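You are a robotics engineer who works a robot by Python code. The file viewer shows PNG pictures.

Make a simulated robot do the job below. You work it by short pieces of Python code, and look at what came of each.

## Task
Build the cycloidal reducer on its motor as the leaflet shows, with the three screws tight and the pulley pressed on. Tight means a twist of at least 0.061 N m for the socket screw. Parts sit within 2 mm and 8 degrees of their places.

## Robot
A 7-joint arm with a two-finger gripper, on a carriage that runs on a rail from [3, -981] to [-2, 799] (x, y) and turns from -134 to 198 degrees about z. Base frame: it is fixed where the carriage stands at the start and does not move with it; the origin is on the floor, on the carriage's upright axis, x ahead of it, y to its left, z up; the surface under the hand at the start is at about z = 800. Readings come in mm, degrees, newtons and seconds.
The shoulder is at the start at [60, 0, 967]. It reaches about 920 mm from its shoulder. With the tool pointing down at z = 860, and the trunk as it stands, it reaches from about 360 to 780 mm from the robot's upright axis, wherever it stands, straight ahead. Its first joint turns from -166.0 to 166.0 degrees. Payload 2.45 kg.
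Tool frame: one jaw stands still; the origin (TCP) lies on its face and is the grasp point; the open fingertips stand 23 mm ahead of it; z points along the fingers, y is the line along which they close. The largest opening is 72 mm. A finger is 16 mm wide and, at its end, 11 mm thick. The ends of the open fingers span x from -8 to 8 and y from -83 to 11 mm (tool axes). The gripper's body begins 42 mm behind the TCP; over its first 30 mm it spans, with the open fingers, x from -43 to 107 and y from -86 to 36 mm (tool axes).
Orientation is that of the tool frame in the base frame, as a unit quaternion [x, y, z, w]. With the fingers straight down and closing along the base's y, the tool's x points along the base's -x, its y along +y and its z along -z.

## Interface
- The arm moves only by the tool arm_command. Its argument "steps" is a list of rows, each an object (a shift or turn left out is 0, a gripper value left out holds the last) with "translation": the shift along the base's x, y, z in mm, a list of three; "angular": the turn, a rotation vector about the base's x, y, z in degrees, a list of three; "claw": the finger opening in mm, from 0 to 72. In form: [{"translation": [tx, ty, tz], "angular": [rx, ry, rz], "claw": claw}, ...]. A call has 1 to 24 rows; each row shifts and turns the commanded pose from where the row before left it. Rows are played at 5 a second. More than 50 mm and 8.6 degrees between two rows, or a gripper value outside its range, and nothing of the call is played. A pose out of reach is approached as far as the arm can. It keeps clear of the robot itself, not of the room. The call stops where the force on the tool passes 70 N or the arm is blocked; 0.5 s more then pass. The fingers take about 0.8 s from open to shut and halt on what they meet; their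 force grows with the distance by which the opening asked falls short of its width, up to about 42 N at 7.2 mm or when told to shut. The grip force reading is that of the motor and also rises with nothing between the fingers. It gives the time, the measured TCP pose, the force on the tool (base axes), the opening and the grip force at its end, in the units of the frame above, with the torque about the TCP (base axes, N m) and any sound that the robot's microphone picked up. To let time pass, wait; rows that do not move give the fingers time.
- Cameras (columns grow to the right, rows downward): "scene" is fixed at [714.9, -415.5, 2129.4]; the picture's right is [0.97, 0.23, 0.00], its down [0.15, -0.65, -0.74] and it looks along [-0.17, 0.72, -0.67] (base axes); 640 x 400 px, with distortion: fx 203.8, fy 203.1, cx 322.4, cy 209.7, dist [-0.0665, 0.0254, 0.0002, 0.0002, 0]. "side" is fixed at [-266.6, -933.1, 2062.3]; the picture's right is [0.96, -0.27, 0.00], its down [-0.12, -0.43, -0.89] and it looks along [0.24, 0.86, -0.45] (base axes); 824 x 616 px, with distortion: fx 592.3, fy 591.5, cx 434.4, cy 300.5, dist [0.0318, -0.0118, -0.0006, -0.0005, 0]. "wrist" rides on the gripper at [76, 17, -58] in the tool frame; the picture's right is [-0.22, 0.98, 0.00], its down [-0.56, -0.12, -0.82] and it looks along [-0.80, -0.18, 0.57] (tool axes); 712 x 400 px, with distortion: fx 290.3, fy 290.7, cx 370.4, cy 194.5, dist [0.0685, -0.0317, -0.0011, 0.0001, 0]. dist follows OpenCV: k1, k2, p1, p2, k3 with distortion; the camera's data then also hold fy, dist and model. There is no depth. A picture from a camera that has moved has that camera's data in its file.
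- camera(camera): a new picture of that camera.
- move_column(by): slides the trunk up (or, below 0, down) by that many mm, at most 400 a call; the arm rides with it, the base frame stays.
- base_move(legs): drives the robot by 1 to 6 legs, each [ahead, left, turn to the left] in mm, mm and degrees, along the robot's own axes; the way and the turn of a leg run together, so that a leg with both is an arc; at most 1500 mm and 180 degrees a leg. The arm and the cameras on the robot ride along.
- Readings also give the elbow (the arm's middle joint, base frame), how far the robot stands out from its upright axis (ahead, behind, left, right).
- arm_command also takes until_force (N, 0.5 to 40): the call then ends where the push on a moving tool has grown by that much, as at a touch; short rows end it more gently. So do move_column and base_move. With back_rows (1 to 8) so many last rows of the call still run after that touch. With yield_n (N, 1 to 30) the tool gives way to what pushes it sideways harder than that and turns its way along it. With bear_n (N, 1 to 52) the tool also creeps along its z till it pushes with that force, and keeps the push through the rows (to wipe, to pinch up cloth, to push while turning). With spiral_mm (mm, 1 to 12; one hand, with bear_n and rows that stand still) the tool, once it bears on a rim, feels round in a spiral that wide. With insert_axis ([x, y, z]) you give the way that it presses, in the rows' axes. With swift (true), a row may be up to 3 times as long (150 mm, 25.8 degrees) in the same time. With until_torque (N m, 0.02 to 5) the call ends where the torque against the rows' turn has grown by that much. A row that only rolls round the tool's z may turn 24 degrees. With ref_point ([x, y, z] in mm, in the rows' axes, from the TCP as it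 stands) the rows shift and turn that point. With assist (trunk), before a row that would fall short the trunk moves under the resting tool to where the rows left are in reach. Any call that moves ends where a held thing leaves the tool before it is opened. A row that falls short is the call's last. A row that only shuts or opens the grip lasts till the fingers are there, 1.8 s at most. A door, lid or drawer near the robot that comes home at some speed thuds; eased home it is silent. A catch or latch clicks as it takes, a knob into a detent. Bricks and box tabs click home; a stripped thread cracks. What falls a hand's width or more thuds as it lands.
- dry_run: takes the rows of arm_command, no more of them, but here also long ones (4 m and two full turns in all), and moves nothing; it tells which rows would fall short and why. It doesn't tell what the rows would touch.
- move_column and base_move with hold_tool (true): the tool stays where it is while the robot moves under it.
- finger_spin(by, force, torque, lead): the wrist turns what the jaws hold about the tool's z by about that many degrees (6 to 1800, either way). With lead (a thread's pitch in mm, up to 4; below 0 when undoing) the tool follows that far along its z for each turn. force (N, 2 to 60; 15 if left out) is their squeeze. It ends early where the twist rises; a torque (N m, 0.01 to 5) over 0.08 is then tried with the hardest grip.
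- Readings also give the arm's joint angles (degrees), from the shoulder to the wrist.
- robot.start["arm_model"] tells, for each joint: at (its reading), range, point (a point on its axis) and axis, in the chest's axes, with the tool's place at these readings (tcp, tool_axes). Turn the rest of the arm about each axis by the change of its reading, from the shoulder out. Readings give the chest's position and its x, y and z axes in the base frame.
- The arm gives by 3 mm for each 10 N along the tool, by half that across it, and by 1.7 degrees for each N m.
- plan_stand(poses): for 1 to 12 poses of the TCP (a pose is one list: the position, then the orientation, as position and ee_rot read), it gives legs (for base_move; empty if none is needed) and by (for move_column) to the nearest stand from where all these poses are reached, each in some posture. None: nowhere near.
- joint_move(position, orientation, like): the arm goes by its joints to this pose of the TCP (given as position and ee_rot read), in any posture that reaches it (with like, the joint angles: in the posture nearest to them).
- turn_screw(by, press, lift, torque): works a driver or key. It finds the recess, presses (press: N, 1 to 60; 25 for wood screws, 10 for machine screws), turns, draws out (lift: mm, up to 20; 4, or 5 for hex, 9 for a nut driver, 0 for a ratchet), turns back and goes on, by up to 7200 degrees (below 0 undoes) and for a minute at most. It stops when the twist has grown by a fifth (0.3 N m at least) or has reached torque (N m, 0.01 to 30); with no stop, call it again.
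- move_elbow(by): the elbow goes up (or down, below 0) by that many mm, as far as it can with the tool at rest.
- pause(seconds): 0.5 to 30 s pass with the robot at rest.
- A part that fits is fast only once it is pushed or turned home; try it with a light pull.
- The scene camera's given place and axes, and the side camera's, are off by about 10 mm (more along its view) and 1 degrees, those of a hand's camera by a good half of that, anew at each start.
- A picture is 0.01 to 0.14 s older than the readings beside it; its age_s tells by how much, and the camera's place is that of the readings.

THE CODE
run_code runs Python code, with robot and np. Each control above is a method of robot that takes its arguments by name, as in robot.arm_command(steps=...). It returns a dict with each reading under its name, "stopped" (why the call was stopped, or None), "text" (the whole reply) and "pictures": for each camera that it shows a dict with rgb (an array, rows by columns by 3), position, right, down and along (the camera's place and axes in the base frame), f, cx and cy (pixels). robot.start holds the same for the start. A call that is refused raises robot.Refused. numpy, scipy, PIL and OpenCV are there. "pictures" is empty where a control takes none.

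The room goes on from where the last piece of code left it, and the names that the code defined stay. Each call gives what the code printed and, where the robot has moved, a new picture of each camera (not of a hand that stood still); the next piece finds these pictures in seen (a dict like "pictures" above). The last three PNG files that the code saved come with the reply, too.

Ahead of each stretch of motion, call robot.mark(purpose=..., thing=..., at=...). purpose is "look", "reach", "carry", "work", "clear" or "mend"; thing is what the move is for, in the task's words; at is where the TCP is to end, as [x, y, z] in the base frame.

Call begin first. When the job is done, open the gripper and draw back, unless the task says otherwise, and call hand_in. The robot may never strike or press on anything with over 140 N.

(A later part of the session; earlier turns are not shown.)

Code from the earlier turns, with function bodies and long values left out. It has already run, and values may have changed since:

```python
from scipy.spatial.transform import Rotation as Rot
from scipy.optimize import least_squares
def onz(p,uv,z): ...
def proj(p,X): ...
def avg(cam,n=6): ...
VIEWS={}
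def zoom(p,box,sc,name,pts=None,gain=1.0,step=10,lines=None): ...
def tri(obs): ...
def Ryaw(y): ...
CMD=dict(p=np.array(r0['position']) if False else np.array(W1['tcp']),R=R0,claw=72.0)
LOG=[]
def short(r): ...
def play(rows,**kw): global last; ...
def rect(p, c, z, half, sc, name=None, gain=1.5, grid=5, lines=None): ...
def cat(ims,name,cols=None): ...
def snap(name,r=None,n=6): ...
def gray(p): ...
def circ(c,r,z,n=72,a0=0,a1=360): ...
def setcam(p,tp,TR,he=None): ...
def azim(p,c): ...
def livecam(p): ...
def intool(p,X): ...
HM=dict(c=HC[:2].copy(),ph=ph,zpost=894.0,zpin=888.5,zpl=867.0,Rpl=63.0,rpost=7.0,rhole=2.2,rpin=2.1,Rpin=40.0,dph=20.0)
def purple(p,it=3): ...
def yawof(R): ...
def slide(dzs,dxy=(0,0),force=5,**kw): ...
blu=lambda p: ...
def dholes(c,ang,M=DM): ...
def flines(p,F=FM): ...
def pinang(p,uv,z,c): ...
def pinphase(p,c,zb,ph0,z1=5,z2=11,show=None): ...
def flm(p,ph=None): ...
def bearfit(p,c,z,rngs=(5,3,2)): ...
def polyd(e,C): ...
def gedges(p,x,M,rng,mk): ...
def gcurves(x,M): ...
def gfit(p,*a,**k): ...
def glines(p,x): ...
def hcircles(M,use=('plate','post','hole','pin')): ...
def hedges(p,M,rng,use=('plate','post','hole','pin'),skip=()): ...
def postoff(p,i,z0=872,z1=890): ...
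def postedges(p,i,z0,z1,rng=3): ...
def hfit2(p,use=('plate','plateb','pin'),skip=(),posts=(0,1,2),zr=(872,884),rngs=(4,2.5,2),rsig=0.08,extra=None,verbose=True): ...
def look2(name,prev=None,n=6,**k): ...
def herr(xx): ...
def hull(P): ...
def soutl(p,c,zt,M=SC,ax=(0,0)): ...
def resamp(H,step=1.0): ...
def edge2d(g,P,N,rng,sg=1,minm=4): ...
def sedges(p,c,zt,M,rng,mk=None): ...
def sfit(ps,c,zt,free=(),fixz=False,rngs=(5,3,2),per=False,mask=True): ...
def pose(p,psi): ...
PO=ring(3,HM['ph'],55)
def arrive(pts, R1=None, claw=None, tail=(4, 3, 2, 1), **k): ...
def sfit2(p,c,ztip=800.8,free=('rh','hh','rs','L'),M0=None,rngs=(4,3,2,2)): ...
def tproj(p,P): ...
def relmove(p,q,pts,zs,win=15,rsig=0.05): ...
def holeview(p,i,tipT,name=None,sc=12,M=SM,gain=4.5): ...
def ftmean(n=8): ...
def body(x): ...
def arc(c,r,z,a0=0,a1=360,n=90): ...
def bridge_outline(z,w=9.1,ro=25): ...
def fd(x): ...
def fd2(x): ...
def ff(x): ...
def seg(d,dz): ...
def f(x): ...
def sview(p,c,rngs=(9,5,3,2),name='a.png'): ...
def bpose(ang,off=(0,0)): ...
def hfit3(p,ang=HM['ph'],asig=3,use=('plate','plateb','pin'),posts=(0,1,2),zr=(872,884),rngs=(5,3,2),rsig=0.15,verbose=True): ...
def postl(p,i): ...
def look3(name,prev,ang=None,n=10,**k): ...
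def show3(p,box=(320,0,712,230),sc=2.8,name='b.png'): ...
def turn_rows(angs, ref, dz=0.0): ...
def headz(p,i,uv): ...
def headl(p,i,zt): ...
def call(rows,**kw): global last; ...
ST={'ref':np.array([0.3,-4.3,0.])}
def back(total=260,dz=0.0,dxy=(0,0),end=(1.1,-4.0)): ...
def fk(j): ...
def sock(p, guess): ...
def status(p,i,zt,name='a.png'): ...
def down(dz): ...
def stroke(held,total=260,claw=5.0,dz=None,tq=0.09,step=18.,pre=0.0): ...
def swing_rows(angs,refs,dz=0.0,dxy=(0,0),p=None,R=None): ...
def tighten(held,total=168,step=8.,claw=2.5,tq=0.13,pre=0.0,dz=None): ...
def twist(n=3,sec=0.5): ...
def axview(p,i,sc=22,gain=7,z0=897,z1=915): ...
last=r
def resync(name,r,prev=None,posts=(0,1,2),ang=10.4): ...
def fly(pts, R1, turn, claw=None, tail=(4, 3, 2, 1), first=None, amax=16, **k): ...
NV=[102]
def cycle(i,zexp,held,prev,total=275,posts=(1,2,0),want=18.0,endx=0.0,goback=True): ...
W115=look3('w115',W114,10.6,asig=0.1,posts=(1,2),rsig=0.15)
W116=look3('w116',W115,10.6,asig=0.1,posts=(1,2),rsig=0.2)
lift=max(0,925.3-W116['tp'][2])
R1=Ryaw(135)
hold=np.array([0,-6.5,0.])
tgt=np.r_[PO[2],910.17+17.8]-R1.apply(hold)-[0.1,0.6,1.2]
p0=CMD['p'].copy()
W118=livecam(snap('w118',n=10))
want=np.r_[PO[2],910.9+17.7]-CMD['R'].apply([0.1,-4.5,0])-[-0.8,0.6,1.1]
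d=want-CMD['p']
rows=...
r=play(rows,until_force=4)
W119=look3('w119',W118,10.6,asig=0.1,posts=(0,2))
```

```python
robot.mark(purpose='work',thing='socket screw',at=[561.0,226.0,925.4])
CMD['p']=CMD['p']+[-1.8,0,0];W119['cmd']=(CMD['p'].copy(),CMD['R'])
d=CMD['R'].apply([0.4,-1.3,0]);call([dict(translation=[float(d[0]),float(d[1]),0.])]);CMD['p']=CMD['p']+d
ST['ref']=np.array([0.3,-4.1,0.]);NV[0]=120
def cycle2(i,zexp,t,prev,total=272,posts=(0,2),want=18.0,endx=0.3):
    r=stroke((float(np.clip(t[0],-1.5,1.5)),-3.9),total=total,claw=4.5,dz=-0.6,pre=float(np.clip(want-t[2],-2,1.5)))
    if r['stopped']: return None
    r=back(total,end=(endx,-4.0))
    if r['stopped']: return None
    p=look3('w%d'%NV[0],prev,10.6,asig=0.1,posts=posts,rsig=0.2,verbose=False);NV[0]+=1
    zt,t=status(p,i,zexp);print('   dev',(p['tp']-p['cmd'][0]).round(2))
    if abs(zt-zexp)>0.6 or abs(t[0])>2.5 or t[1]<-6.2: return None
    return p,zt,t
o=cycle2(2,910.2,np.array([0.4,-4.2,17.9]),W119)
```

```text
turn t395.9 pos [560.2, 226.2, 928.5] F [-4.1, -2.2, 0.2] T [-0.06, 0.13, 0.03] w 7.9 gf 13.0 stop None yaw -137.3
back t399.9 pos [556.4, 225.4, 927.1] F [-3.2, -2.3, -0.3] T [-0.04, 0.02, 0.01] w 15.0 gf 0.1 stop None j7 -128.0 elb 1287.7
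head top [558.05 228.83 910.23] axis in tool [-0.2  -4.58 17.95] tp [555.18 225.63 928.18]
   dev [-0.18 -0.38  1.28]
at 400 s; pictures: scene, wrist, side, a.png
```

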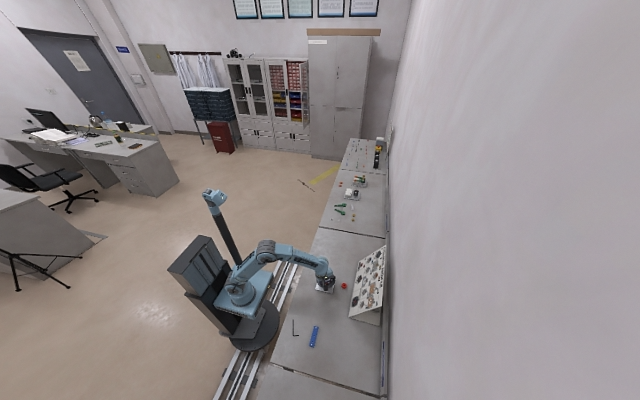

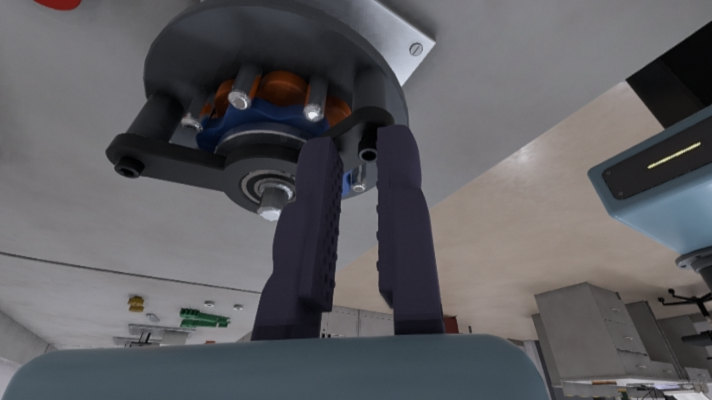

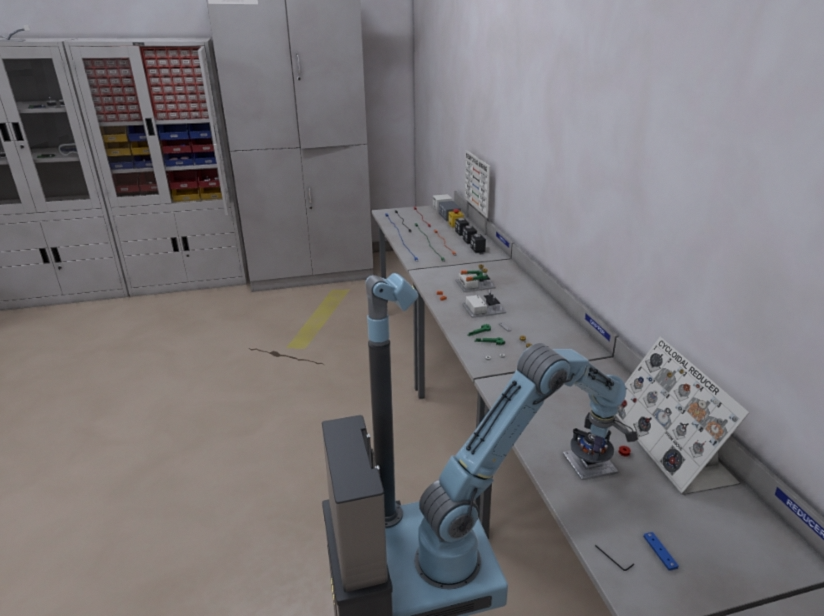

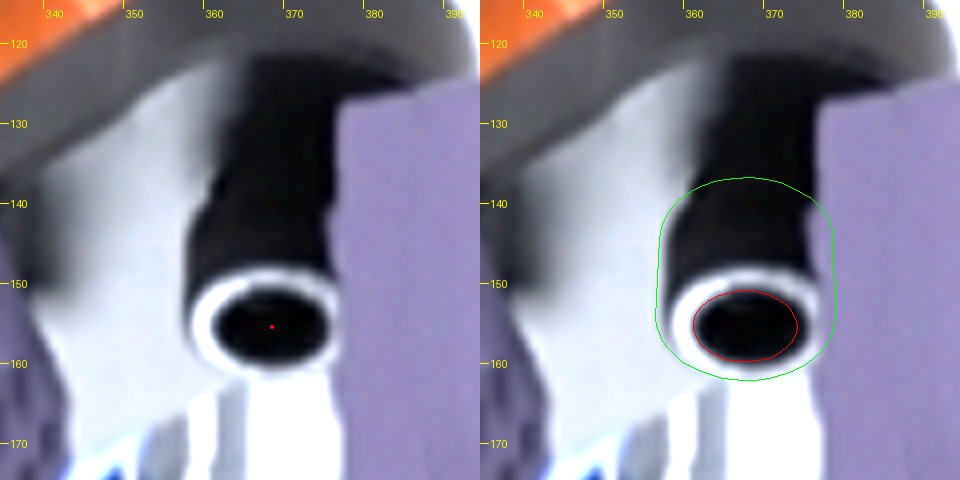

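```python
ST['ref']=ST['ref']+CMD['R'].inv().apply([-0.5,-0.35,0])*[1,1,0]
for k in range(4):
    if o: o=cycle2(2,o[1]-0.6,o[2],o[0],want=18.0 if k<2 else 18.3)
```

```text
turn t404.1 pos [562.2, 225.8, 928.1] F [-2.4, 1.4, 0.1] T [0.05, 0.0, 0.0] w 7.8 gf 33.2 stop None yaw -137.3
back t407.7 pos [554.6, 226.2, 927.4] F [-0.3, 0.0, -0.3] T [0.0, 0.02, 0.01] w 15.1 gf 0.0 stop None j7 -127.7 elb 1291.7
head top [558.16 228.9  909.13] axis in tool [ 0.67 -4.47 18.36] tp [554.7  226.26 927.49]
   dev [-0.15  0.65  1.19]
turn t412.3 pos [560.3, 226.0, 927.0] F [-1.6, 1.3, 1.0] T [-0.02, 0.04, 0.01] w 8.2 gf 35.2 stop None yaw -137.3
back t415.9 pos [555.9, 225.7, 927.2] F [0.8, -0.3, 0.2] T [0.0, -0.01, -0.04] w 15.5 gf 0.1 stop None j7 -127.1 elb 1289.2
head top [558.1  228.87 908.88] axis in tool [-0.19 -4.61 17.3 ] tp [555.14 225.63 926.19]
   dev [0.29 0.02 0.85]
turn t420.6 pos [561.6, 226.3, 926.1] F [-1.7, 0.0, -0.4] T [0.03, 0.06, -0.03] w 8.0 gf 30.6 stop None yaw -137.4
back t424.2 pos [554.9, 226.8, 926.8] F [-0.9, -0.3, -1.3] T [-0.01, 0.02, 0.0] w 15.1 gf 0.0 stop None j7 -127.1 elb 1292.9
head top [558.27 228.97 907.86] axis in tool [ 0.57 -4.38 18.43] tp [554.8  226.27 926.29]
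   dev [-0.05  0.66  0.56]
turn t428.4 pos [561.1, 226.0, 925.8] F [-2.7, 0.8, 0.8] T [0.0, 0.01, 0.01] w 7.7 gf 35.3 stop None yaw -137.4
back t432.0 pos [556.6, 225.8, 924.9] F [-1.7, -2.3, -0.4] T [-0.03, 0.04, 0.02] w 15.6 gf 0.1 stop None j7 -127.1 elb 1288.2
head top [558.1  228.86 907.88] axis in tool [ 0.26 -4.54 17.46] tp [554.92 225.96 925.34]
   dev [0.07 0.35 0.2 ]
at 432 s; pictures: scene, wrist, side, a.png
```

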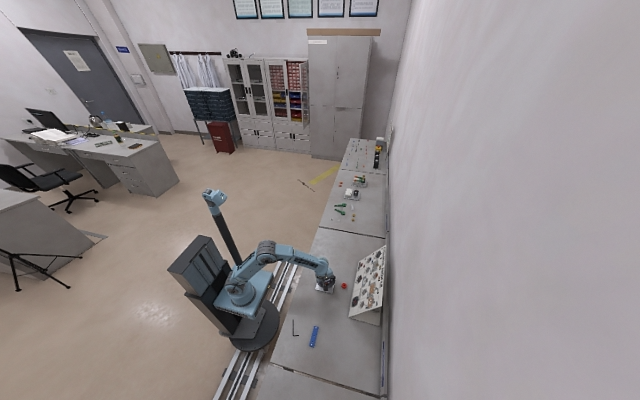

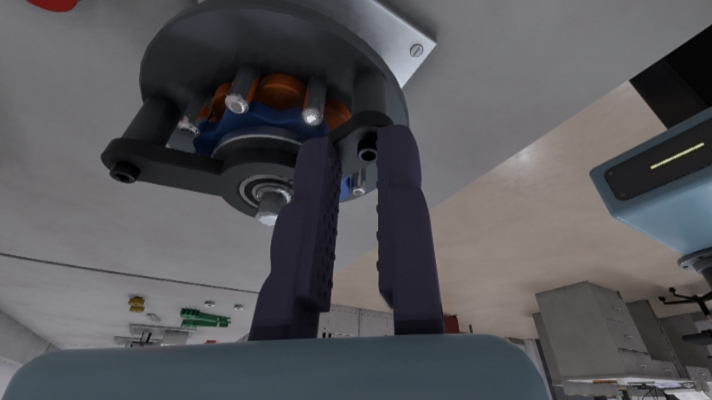

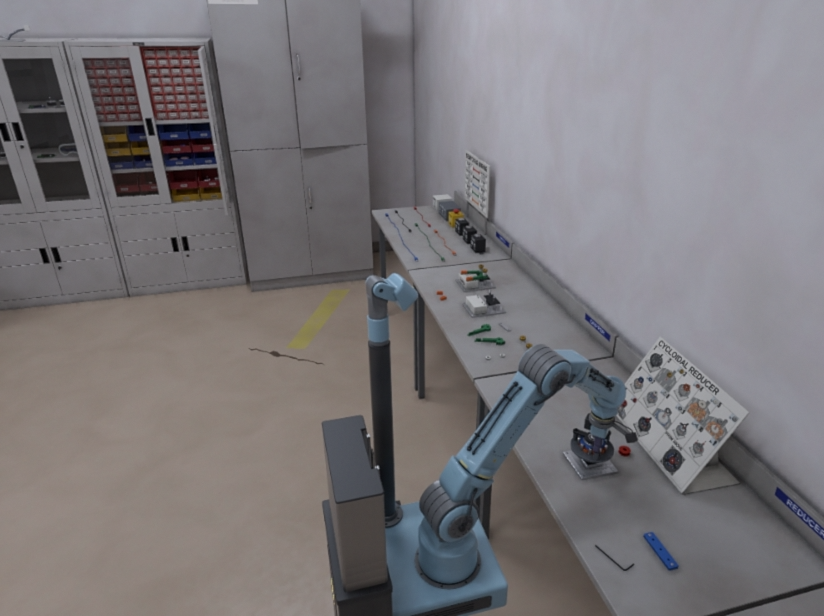

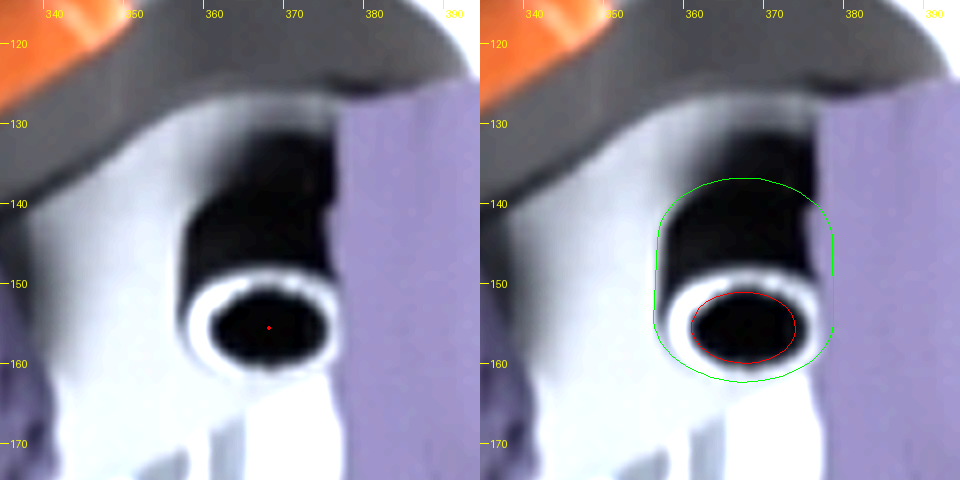

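```python
r=tighten((0.3,-3.7),total=280,step=12.8,claw=0,tq=0.10,pre=0.5,dz=0)
```

```text
tighten t438.3 pos [561.9, 227.8, 926.0] F [0.2, -0.5, -0.2] T [0.06, -0.01, -0.01] w 7.9 gf 41.9 stop stopped in row 20: the torque grew by the amount asked; the commanded pose is now the measured one yaw -87.9 turned 222.9
time: 438.3
position: [561.9, 227.8, 926.0]
ee_rot: [0.694, 0.72, -0.004, 0.004]
contact_force: [0.2, -0.5, -0.2]
torque: [0.06, -0.01, -0.01]
width: 7.9
gripper_force: 41.9
joint angles: [-51.2, 43.7, -52.3, 96.7, 19.4, 70.0, 54.5]
elbow: [270.8, 279.7, 1245.4]
joints allow a turn about the tool's z of: [190.0, -290.0]
trunk travel left (down, up): [-451.0, 139.0]
robot x, y, heading: [2.1, 70.4, -0.2]
stands out: [624.0, 228.0, 943.0, 1257.0]
chest position: [0.0, 65.3, 968.2]
chest axes: [[1.0, 0.0007, 0.0], [-0.0007, 1.0, 0.0], [0.0, 0.0, 1.0]]
stopped in row 20: the torque grew by the amount asked; the commanded pose is now the measured one
at 438 s; pictures: scene, wrist, side
```

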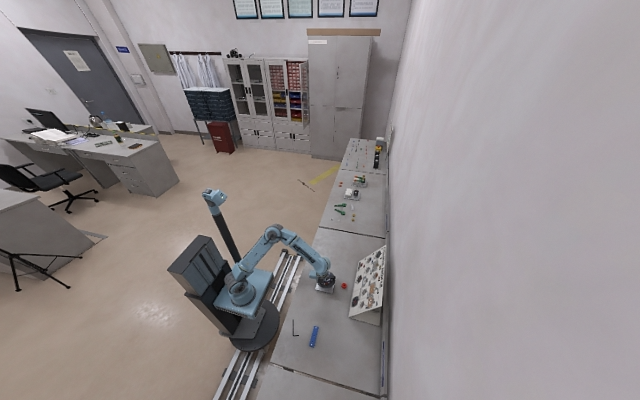

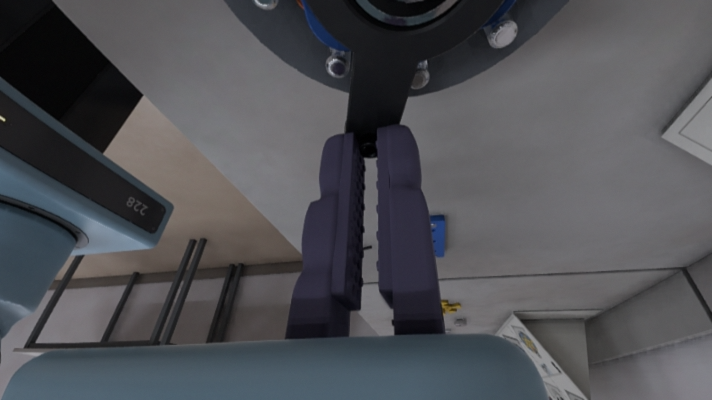

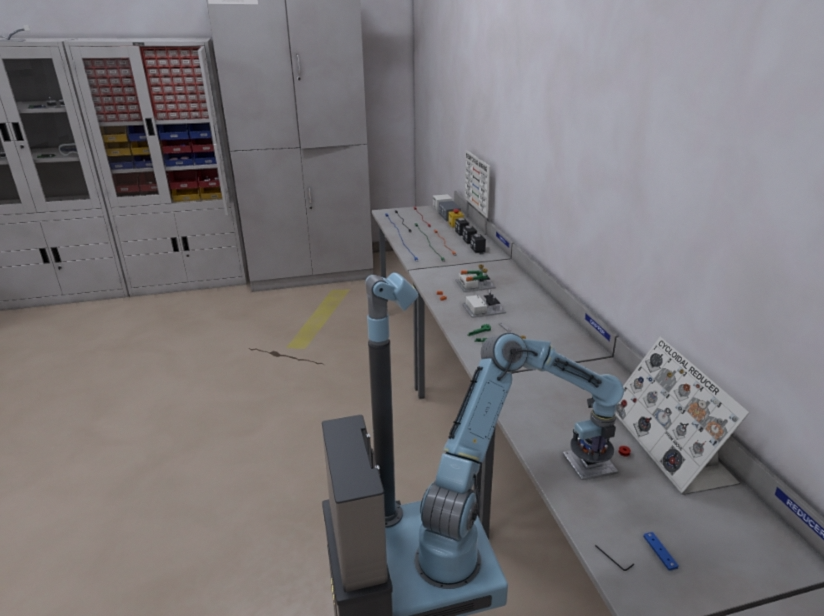

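```python
r=tighten((0.3,-3.7),total=60,step=3,claw=None,tq=0.10,dz=0)
```

```text
tighten t442.9 pos [562.1, 227.5, 925.3] F [0.8, -1.1, 0.2] T [0.01, -0.03, 0.04] w 7.9 gf 41.6 stop stopped in row 11: the torque grew by the amount asked; the commanded pose is now the measured one yaw -114.6 turned 26.7
time: 442.9
position: [562.1, 227.5, 925.3]
ee_rot: [0.841, 0.54, -0.006, 0.004]
contact_force: [0.8, -1.1, 0.2]
torque: [0.01, -0.03, 0.04]
width: 7.9
gripper_force: 41.6
joint angles: [-54.4, 47.4, -59.4, 96.5, 23.3, 75.0, 75.3]
elbow: [267.2, 299.8, 1230.2]
joints allow a turn about the tool's z of: [170.0, -320.0]
trunk travel left (down, up): [-451.0, 139.0]
robot x, y, heading: [2.0, 70.3, -0.2]
stands out: [637.0, 228.0, 943.0, 1257.0]
chest position: [0.0, 65.2, 968.2]
chest axes: [[1.0, 0.0006, 0.0], [-0.0006, 1.0, 0.0], [0.0, 0.0, 1.0]]
stopped in row 11: the torque grew by the amount asked; the commanded pose is now the measured one
at 443 s; pictures: scene, wrist, side
```

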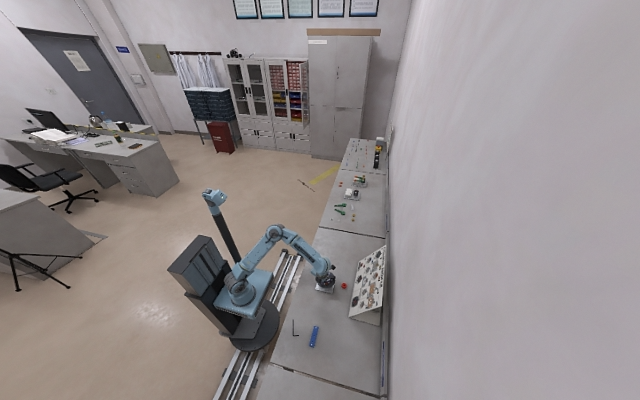

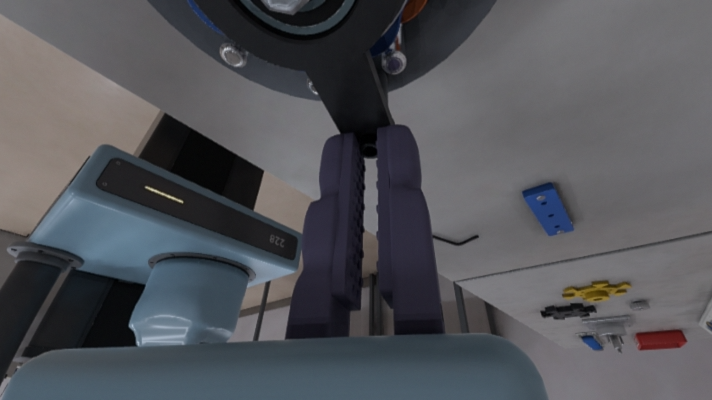

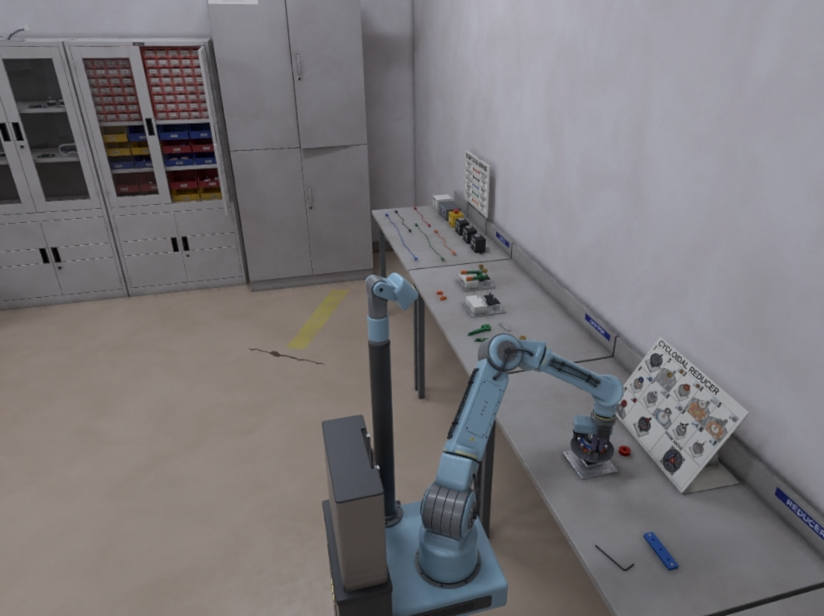

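```python
PC=np.array([705.,297.])
ims=[]
for nm in ('w87','w90','w68','w69','w72','w65','w40','w60'):
    q=VIEWS[nm];uv=proj(q,[*PC,808])[0];ims.append(zoom(q,(uv[0]-42,uv[1]-42,uv[0]+42,uv[1]+42),3.6,None,gain=1.8,step=20))
cat(ims,'a.png',4)
q=VIEWS['w117'];zoom(q,(440,160,712,310),4,'b.png',gain=1.5,step=50).rotate(180).save('b.png')
ims=[]
for nm in ('w87','w90','w113','w114','w115','w100'):
    q=VIEWS[nm];ims.append(rect(q,HM['c'],914.7,10,18,gain=1.4))
cat(ims,'c.png',3)
```

```text
at 443 s; pictures: a.png, b.png, c.png
```

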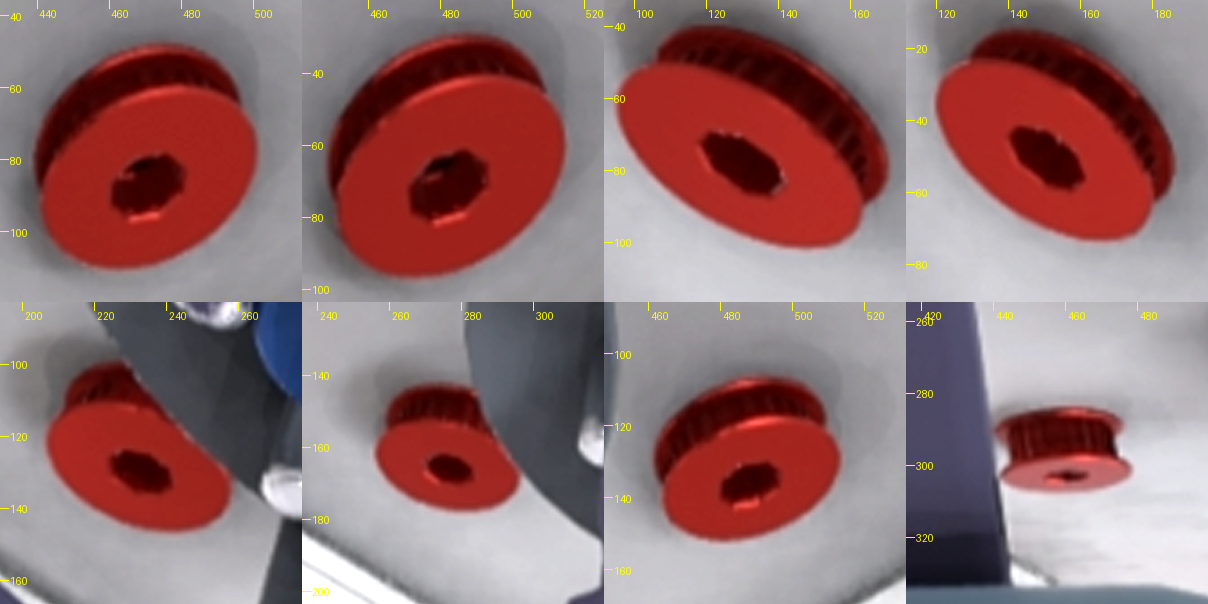

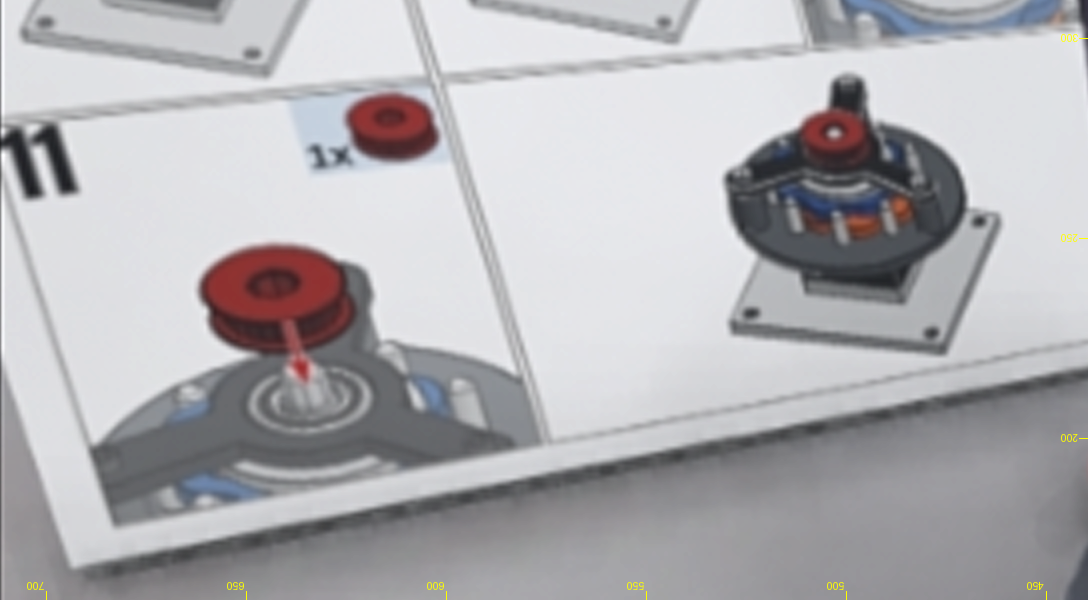

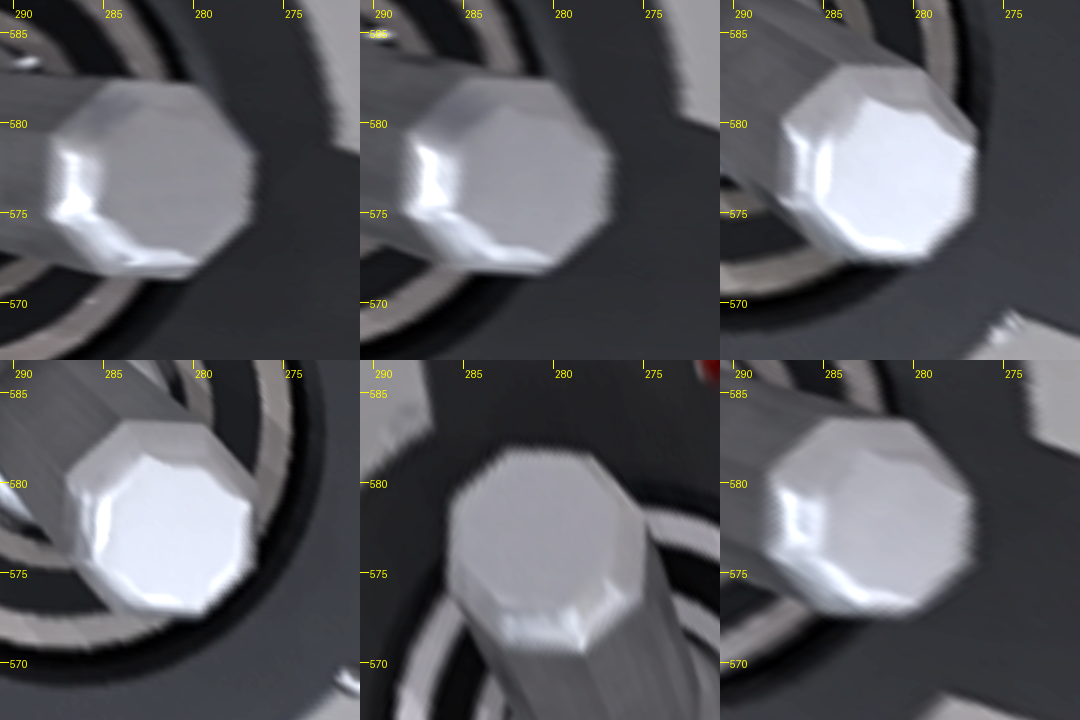

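```python
def rch(p):
    if 'rc' not in p: a=p['rgb'].astype(float);p['rc']=a[...,0]-0.5*(a[...,1]+a[...,2])
    return p['rc']
def octo(c,af,ph,z,n=8):
    R=af/2/np.cos(np.pi/8);a=np.radians(ph+22.5+45*np.arange(9));V=np.c_[c[0]+R*np.cos(a),c[1]+R*np.sin(a),np.full(9,z)]
    return V
def polypts(V,k=5,m=0.2):
    t=np.linspace(m,1-m,k)[:,None];return np.concatenate([a+t*(b-a) for a,b in zip(V[:-1],V[1:])])
def pedges(p,P,cen,ch,sg,rng,minm=3):
    U=proj(p,P);T=np.gradient(U,axis=0);N=np.c_[T[:,1],-T[:,0]];N/=np.linalg.norm(N,axis=1)[:,None];N*=np.sign(((U-proj(p,cen))*N).sum(1))[:,None]
    return edge2d(ch,U,N,rng,sg,minm)
def octedges(p,c,af,ph,z,ch,sg,rng,minm=3,sel=None):
    V=octo(c,af,ph,z);out=[];cu=proj(p,[c[0],c[1],z])[0]
    for k,(a,b) in enumerate(zip(V[:-1],V[1:])):
        if sel is not None and not sel(ph+45*(k+1)): out.append(np.zeros((0,2)));continue
        U=proj(p,a+np.linspace(0.2,0.8,5)[:,None]*(b-a));t=U[-1]-U[0];n=np.array([t[1],-t[0]])/np.linalg.norm(t);n*=np.sign((U[2]-cu)@n)
        out.append(edge2d(ch,U,np.repeat(n[None],5,0),rng,sg,minm))
    return out
def octres(p,E,c,af,ph,z):
    U=proj(p,octo(c,af,ph,z));R=[]
    for e,a,b in zip(E,U[:-1],U[1:]):
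        if len(e): d=(b-a)/np.linalg.norm(b-a);R.append((e-a)@[d[1],-d[0]])
    return np.concatenate(R) if R else np.zeros(0)
views=[VIEWS[n] for n in ('w87','w90','w68','w69','w40','w65','w66','w67')]
X,res=tri([(VIEWS['w87'],(470.5,87)),(VIEWS['w90'],(482.5,71.5)),(VIEWS['w68'],(130,78)),(VIEWS['w69'],(150.5,50.5)),(VIEWS['w40'],(488,136))]);print(X,res)
x=np.r_[X,17.5]
for rng in (4,2.5,2):
    Es=[]
    for p in views:
        e=pedges(p,circ(x,x[3],x[2],72,0,359),x[:3],rch(p),-1,rng,6);Es.append(e)
    o=least_squares(lambda a:np.concatenate([polyd(e,proj(p,circ(a,a[3],a[2],120,0,360))) for p,e in zip(views,Es)]),x,loss='soft_l1',f_scale=0.3);x=o.x
print('pulley top',x.round(2),np.median(np.abs(o.fun)).round(2));PT=x
cat([rect(p,PT,PT[2],21,7,gain=1.8,lines=[circ(PT,PT[3],0,90,0,360)]) for p in views],'a.png',4)
cat([rect(p,PT,PT[2],9,22,gain=2.2) for p in views[:6]],'b.png',3)
```

```text
[704.275236   294.48795687 814.14200784] [array([-0.2,  0.2]), array([-0.2, -0.3]), array([-0.3, -0. ]), array([ 0.3, -0.1]), array([0.4, 0.1])]
pulley top [704.18 294.44 813.75  17.97] 0.21
at 443 s; pictures: a.png, b.png
```

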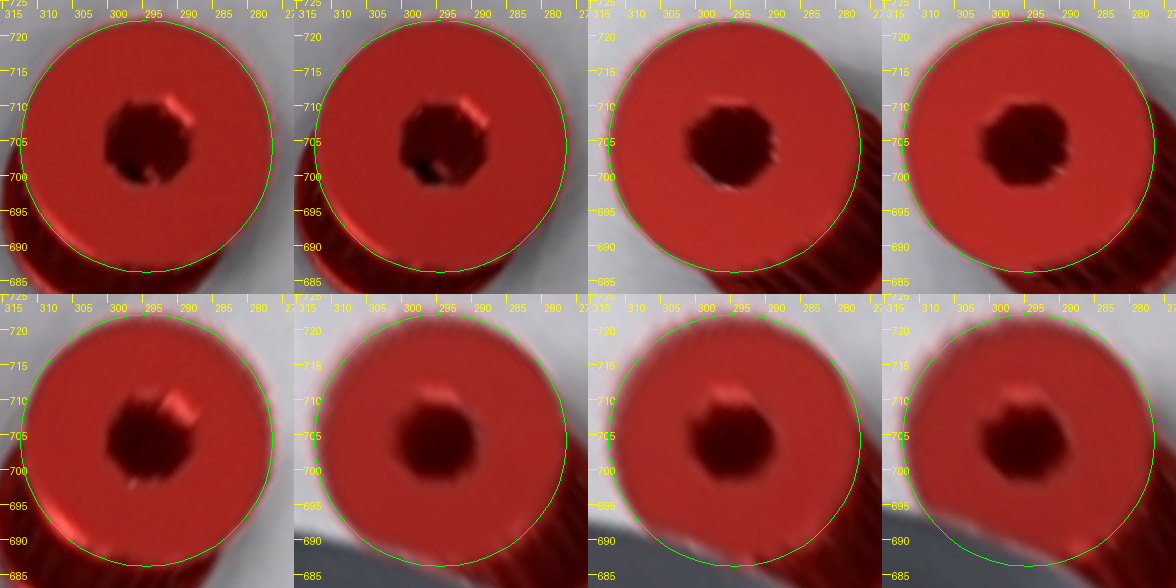

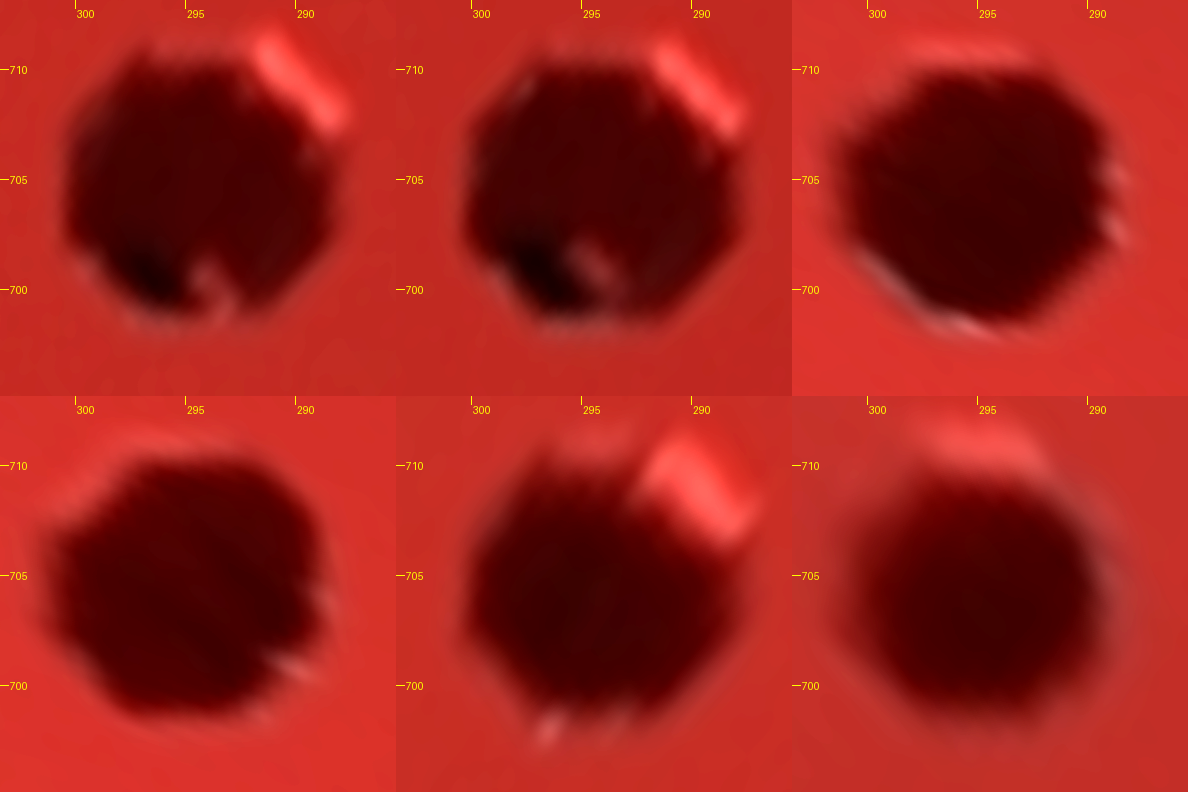

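```python
def octfit(p,c,af,ph,z,ch,sg,sel=None,rngs=(3,2,1.5),minm=3):
    x=np.r_[c[:2],af,ph]
    for rng in rngs:
        E=octedges(p,x,x[2],x[3],z,ch,sg,rng,minm,sel)
        # each flat may sit a little in or out (chamfers), so only its direction counts much
        idx=[k for k,e in enumerate(E) if len(e)]
        def f(a):
            U=proj(p,octo(a,a[2],a[3],z));R=[]
            for j,k in enumerate(idx): d=(U[k+1]-U[k])/np.linalg.norm(U[k+1]-U[k]);R.append(((E[k]-U[k])@[d[1],-d[0]]-a[4+j])/0.12)
            return np.r_[np.concatenate(R),a[4:]/0.5]
        o=least_squares(f,np.r_[x,np.zeros(len(idx))],loss='soft_l1');x=o.x[:4]
    return x,np.sqrt(np.diag(np.linalg.pinv(o.jac.T@o.jac)))[3]
for nm in ('w87','w90','w68','w69','w40'):
    p=VIEWS[nm];x,s=octfit(p,PT,11.8,0,PT[2]-0.3,rch(p),1);print('bore',nm,x.round(2),s.round(1))
for nm in ('w87','w90','w100','w113','w114','w115','w116','w77','w89'):
    p=VIEWS[nm];az=azim(p,HM['c']);c0=onz(p,proj(p,[*HM['c'],914.7])[0],914.7)
    cam=np.degrees(np.arctan2(*(p['position'][:2]-HM['c'])[::-1]))
    sel=lambda a:np.cos(np.radians(a-cam))<-0.05
    try:
        x,s=octfit(p,[577.2,281.0],9.8,-2,914.7,gray(p),-1,sel=sel,rngs=(6,3,2));print('shaft',nm,x.round(2),s.round(1))
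    except Exception as e: print(nm,e)
```

```text
bore w87 [704.57 294.32  11.75   3.63] 1.1
bore w90 [704.46 294.11  11.81   3.04] 0.9
bore w68 [704.48 295.18  11.68   3.17] 1.1
bore w69 [704.65 295.01  11.71  -1.53] 1.3
bore w40 [704.26 294.09  11.19  -0.64] 1.4
shaft w87 [576.8  282.32  10.76  -5.4 ] 0.7
shaft w90 [576.86 282.21  10.33  -3.15] 0.7
shaft w100 [577.88 281.85   9.91  -3.38] 1.0
shaft w113 [577.71 281.89  10.6   -1.16] 0.8
shaft w114 [577.09 281.07   8.45  -1.52] 1.5
shaft w115 [576.44 280.49  10.73  -2.58] 0.6
shaft w116 [572.4  279.32  17.89  -3.49] 1.6
shaft w77 [577.62 280.12   9.97  -7.19] 1.4
shaft w89 [577.59 280.39   9.63  -6.1 ] 1.4
at 443 s; pictures: none, as the robot has not moved
```

```python
def sidepics(tmin=100):
    return [(r_['time'],r_) for r_ in LOG if r_.get('pictures') and 'side' in r_['pictures'] and r_['time']>tmin]
sp=sidepics();print(len(sp),[t for t,_ in sp][-60:])
q=VIEWS['w117'];qq={a:q[a] for a in('f','fy','cx','cy','dist')};setcam(qq,np.zeros(3),Rot.identity())
print(onz(qq,[(20,372),(45,352),(200,343),(380,337),(470,335),(510,342),(535,365),(548,398)],-42).round(1))
```

```text
0 []
[[ -51.4 -190.   -42. ]
 [   7.5  -88.9  -42. ]
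 [  12.6  -38.3  -42. ]
 [  10.5    1.3  -42. ]
 [  10.3   18.6  -42. ]
 [   1.5   26.9  -42. ]
 [ -44.8   40.8  -42. ]
 [-597.2  171.3  -42. ]]
at 443 s; pictures: none, as the robot has not moved
```

```python
s2=avg('side',16);s=avg('scene',16)
tp=np.array(last['position']);TR=Rot.from_quat(last['ee_rot'])
def boxl(p,x0,x1,y0,y1,z,off): return proj(p,tp+TR.apply([[x0,y0,z],[x1,y0,z],[x1,y1,z],[x0,y1,z],[x0,y0,z]]))+off
off=np.array([589,432])-np.array([592.7,434.65])
zoom(s2,(560,375,650,465),11,'a.png',gain=1.4,lines=[boxl(s2,-43,107,-86,36,-42,off),proj(s2,tp+TR.apply(arc((0,0),37,-80)))+off,proj(s2,tp+TR.apply([[0,0,22],[0,0,-100]]))+off])
zoom(s,(305,255,350,300),20,'b.png',gain=1.3)
```

```text
at 443 s; pictures: a.png, b.png
```

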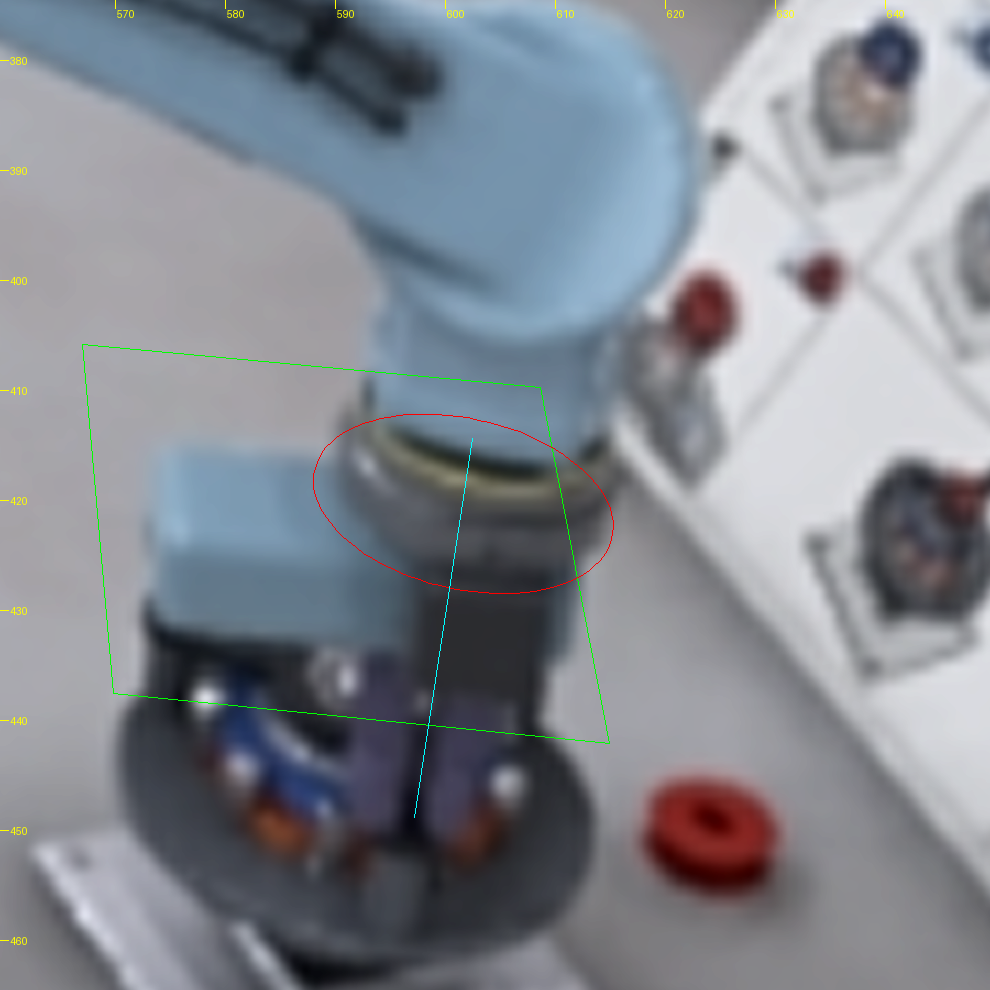

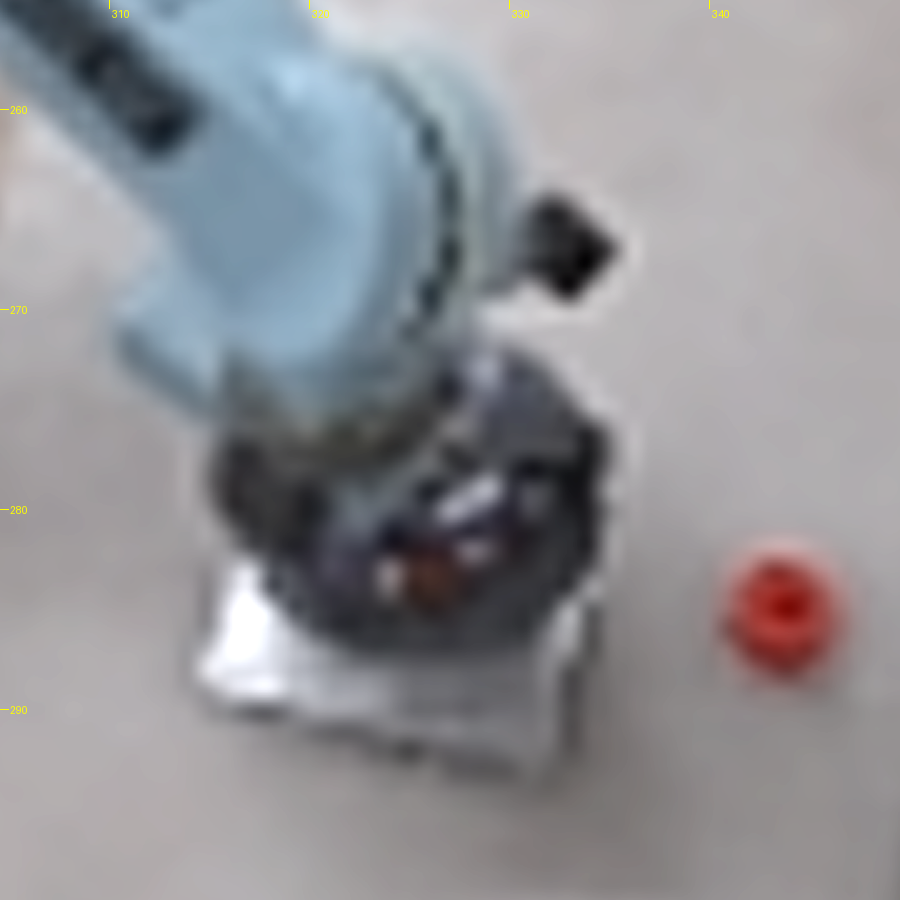

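```python
W126=resync('w126',last,posts=(2,),ang=10.6)
CMD['p'][:2]=0.5*(CMD['p'][:2]+np.array(PO[2]-CMD['R'].apply([0.3,-3.7,0])[:2]-[-0.4,0.6]))
R1=Ryaw(-25);ty=R1.apply([0,1,0])[:2]
c=PT[:2]+ty*20.5-[-0.4,0.6]
robot.mark(purpose='reach',thing='pulley',at=[float(c[0]),float(c[1]),823.7])
call([dict(claw=15.5)]);CMD['claw']=15.5
p0=CMD['p'].copy()
fly([p0+[3,0,26],[660,290,950],np.r_[c+[-2,-1],935],np.r_[c,839.0]],R1,90,claw=44,first=[CMD['R'].apply([0,1.5,-1.0]),[0,0,6]],smooth=25,tail=(6,4,2.5,1.5),amax=12,rotfrac=(0.03,0.62),clawfrac=(0.2,1),vmax=40)
print(last['ee_rot'])
W127=livecam(snap('w127',n=12));setcam(W127,CMD['p']+[-0.4,0.6,1.2],CMD['R'])
def pulfit(p,x,rngs=(8,4,2),fixz=False,verbose=True):
    x=np.array(x[:3],float);z0=x[2];mk=purple(p,2)
    for rng in rngs:
        e=pedges(p,circ(x,17.97,x[2],120,0,359),x,rch(p),-1,rng,6);e=e[~mk[e[:,1].round().astype(int),e[:,0].round().astype(int)]]
        o=least_squares(lambda a:np.r_[polyd(e,proj(p,circ(a,17.97,a[2],180,0,360))),(a[2]-z0)*(100 if fixz else 0.01)],x,loss='soft_l1',f_scale=0.25);x=o.x
    if verbose: print('pulley',x.round(2),'res %.2f n %d'%(np.median(np.abs(o.fun)),len(e)),'in tool',intool(p,x).round(2))
    return x
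x=pulfit(W127,PT)
zoom(W127,(240,40,420,200),6,'a.png',gain=1.8,step=20,lines=[proj(W127,circ(x,17.97,x[2],120,0,360))])
```

```text
dev [-0.56  0.01  1.24 -0.11  0.04 -0.02 10.66 -0.09 -0.12] sd [0.22 0.29 0.28 0.18] posts [0.01] plate [('plate', 50, np.float64(0.13))] holes [array([-0.48,  0.33]), array([-0.67, -0.23]), array([-0.09, -0.12])]
tilt [-0.37 -0.87] yaw -114.6
21 rows t448.0 pos [713.7, 311.3, 838.3] F [0.0, 0.1, 0.3] T [0.03, 0.0, 0.0] w 43.6 gf 0.0 stop None [-30.4, 67.0, -28.7, 47.1, 3.5, 84.5, 9.4]
[0.218, 0.976, -0.001, -0.002]
pulley [703.28 295.61 815.03] res 0.22 n 109 in tool [  1.31 -19.82  25.17]
at 448 s; pictures: scene, wrist, side, a.png
```

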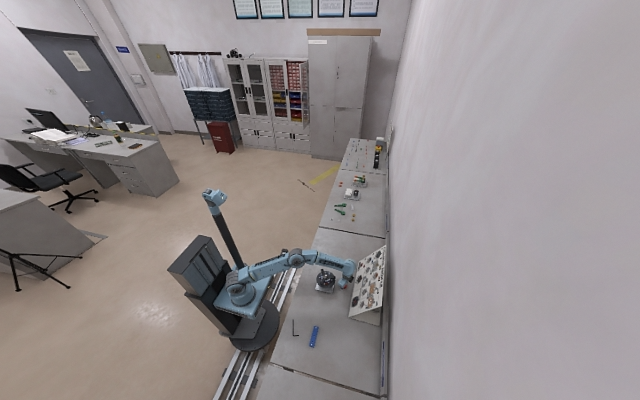

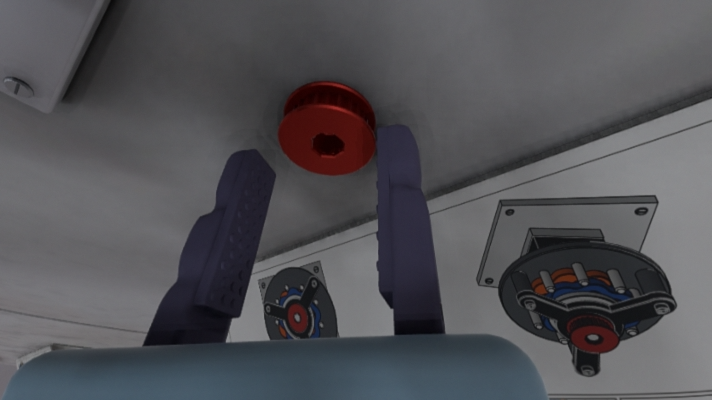

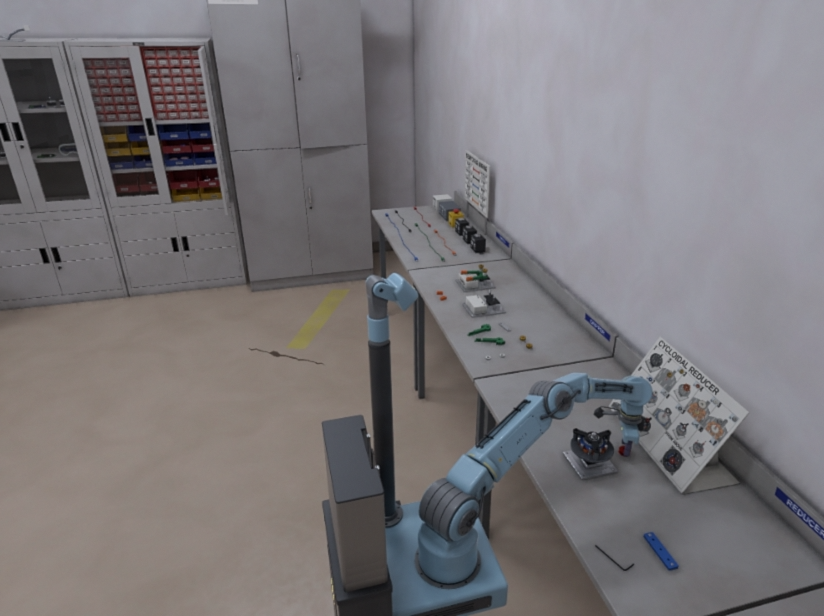

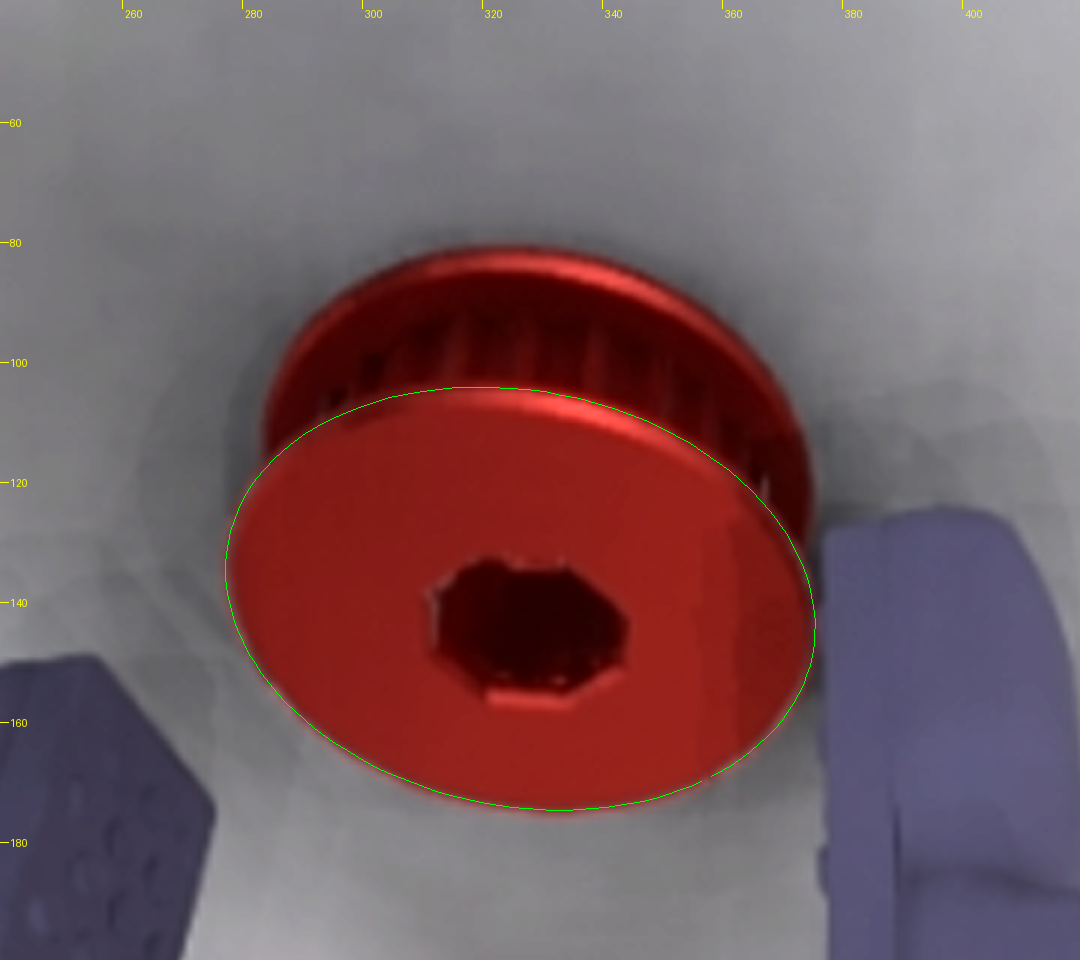

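```python
d=CMD['R'].apply([1.0,0.2,0])[:2]
r=slide([3,4.5,3.5,2.3,1.5],dxy=d,force=4)
W128=livecam(snap('w128',n=12));setcam(W128,CMD['p']+[-0.4,0.6,0],CMD['R'])
x=pulfit(W128,PT)
zoom(W128,(240,60,420,220),6,'a.png',gain=1.8,step=20,lines=[proj(W128,circ(x,17.97,x[2],120,0,360))])
```

```text
t449.4 pos [711.2, 311.8, 823.9] F [0.0, -0.4, 0.6] T [-0.03, -0.01, 0.02] w 43.6 gf 0.1 stop None
pulley [703.5  295.42 814.72] res 0.31 n 99 in tool [  0.03 -20.09   9.48]
at 449 s; pictures: scene, wrist, side, a.png
```

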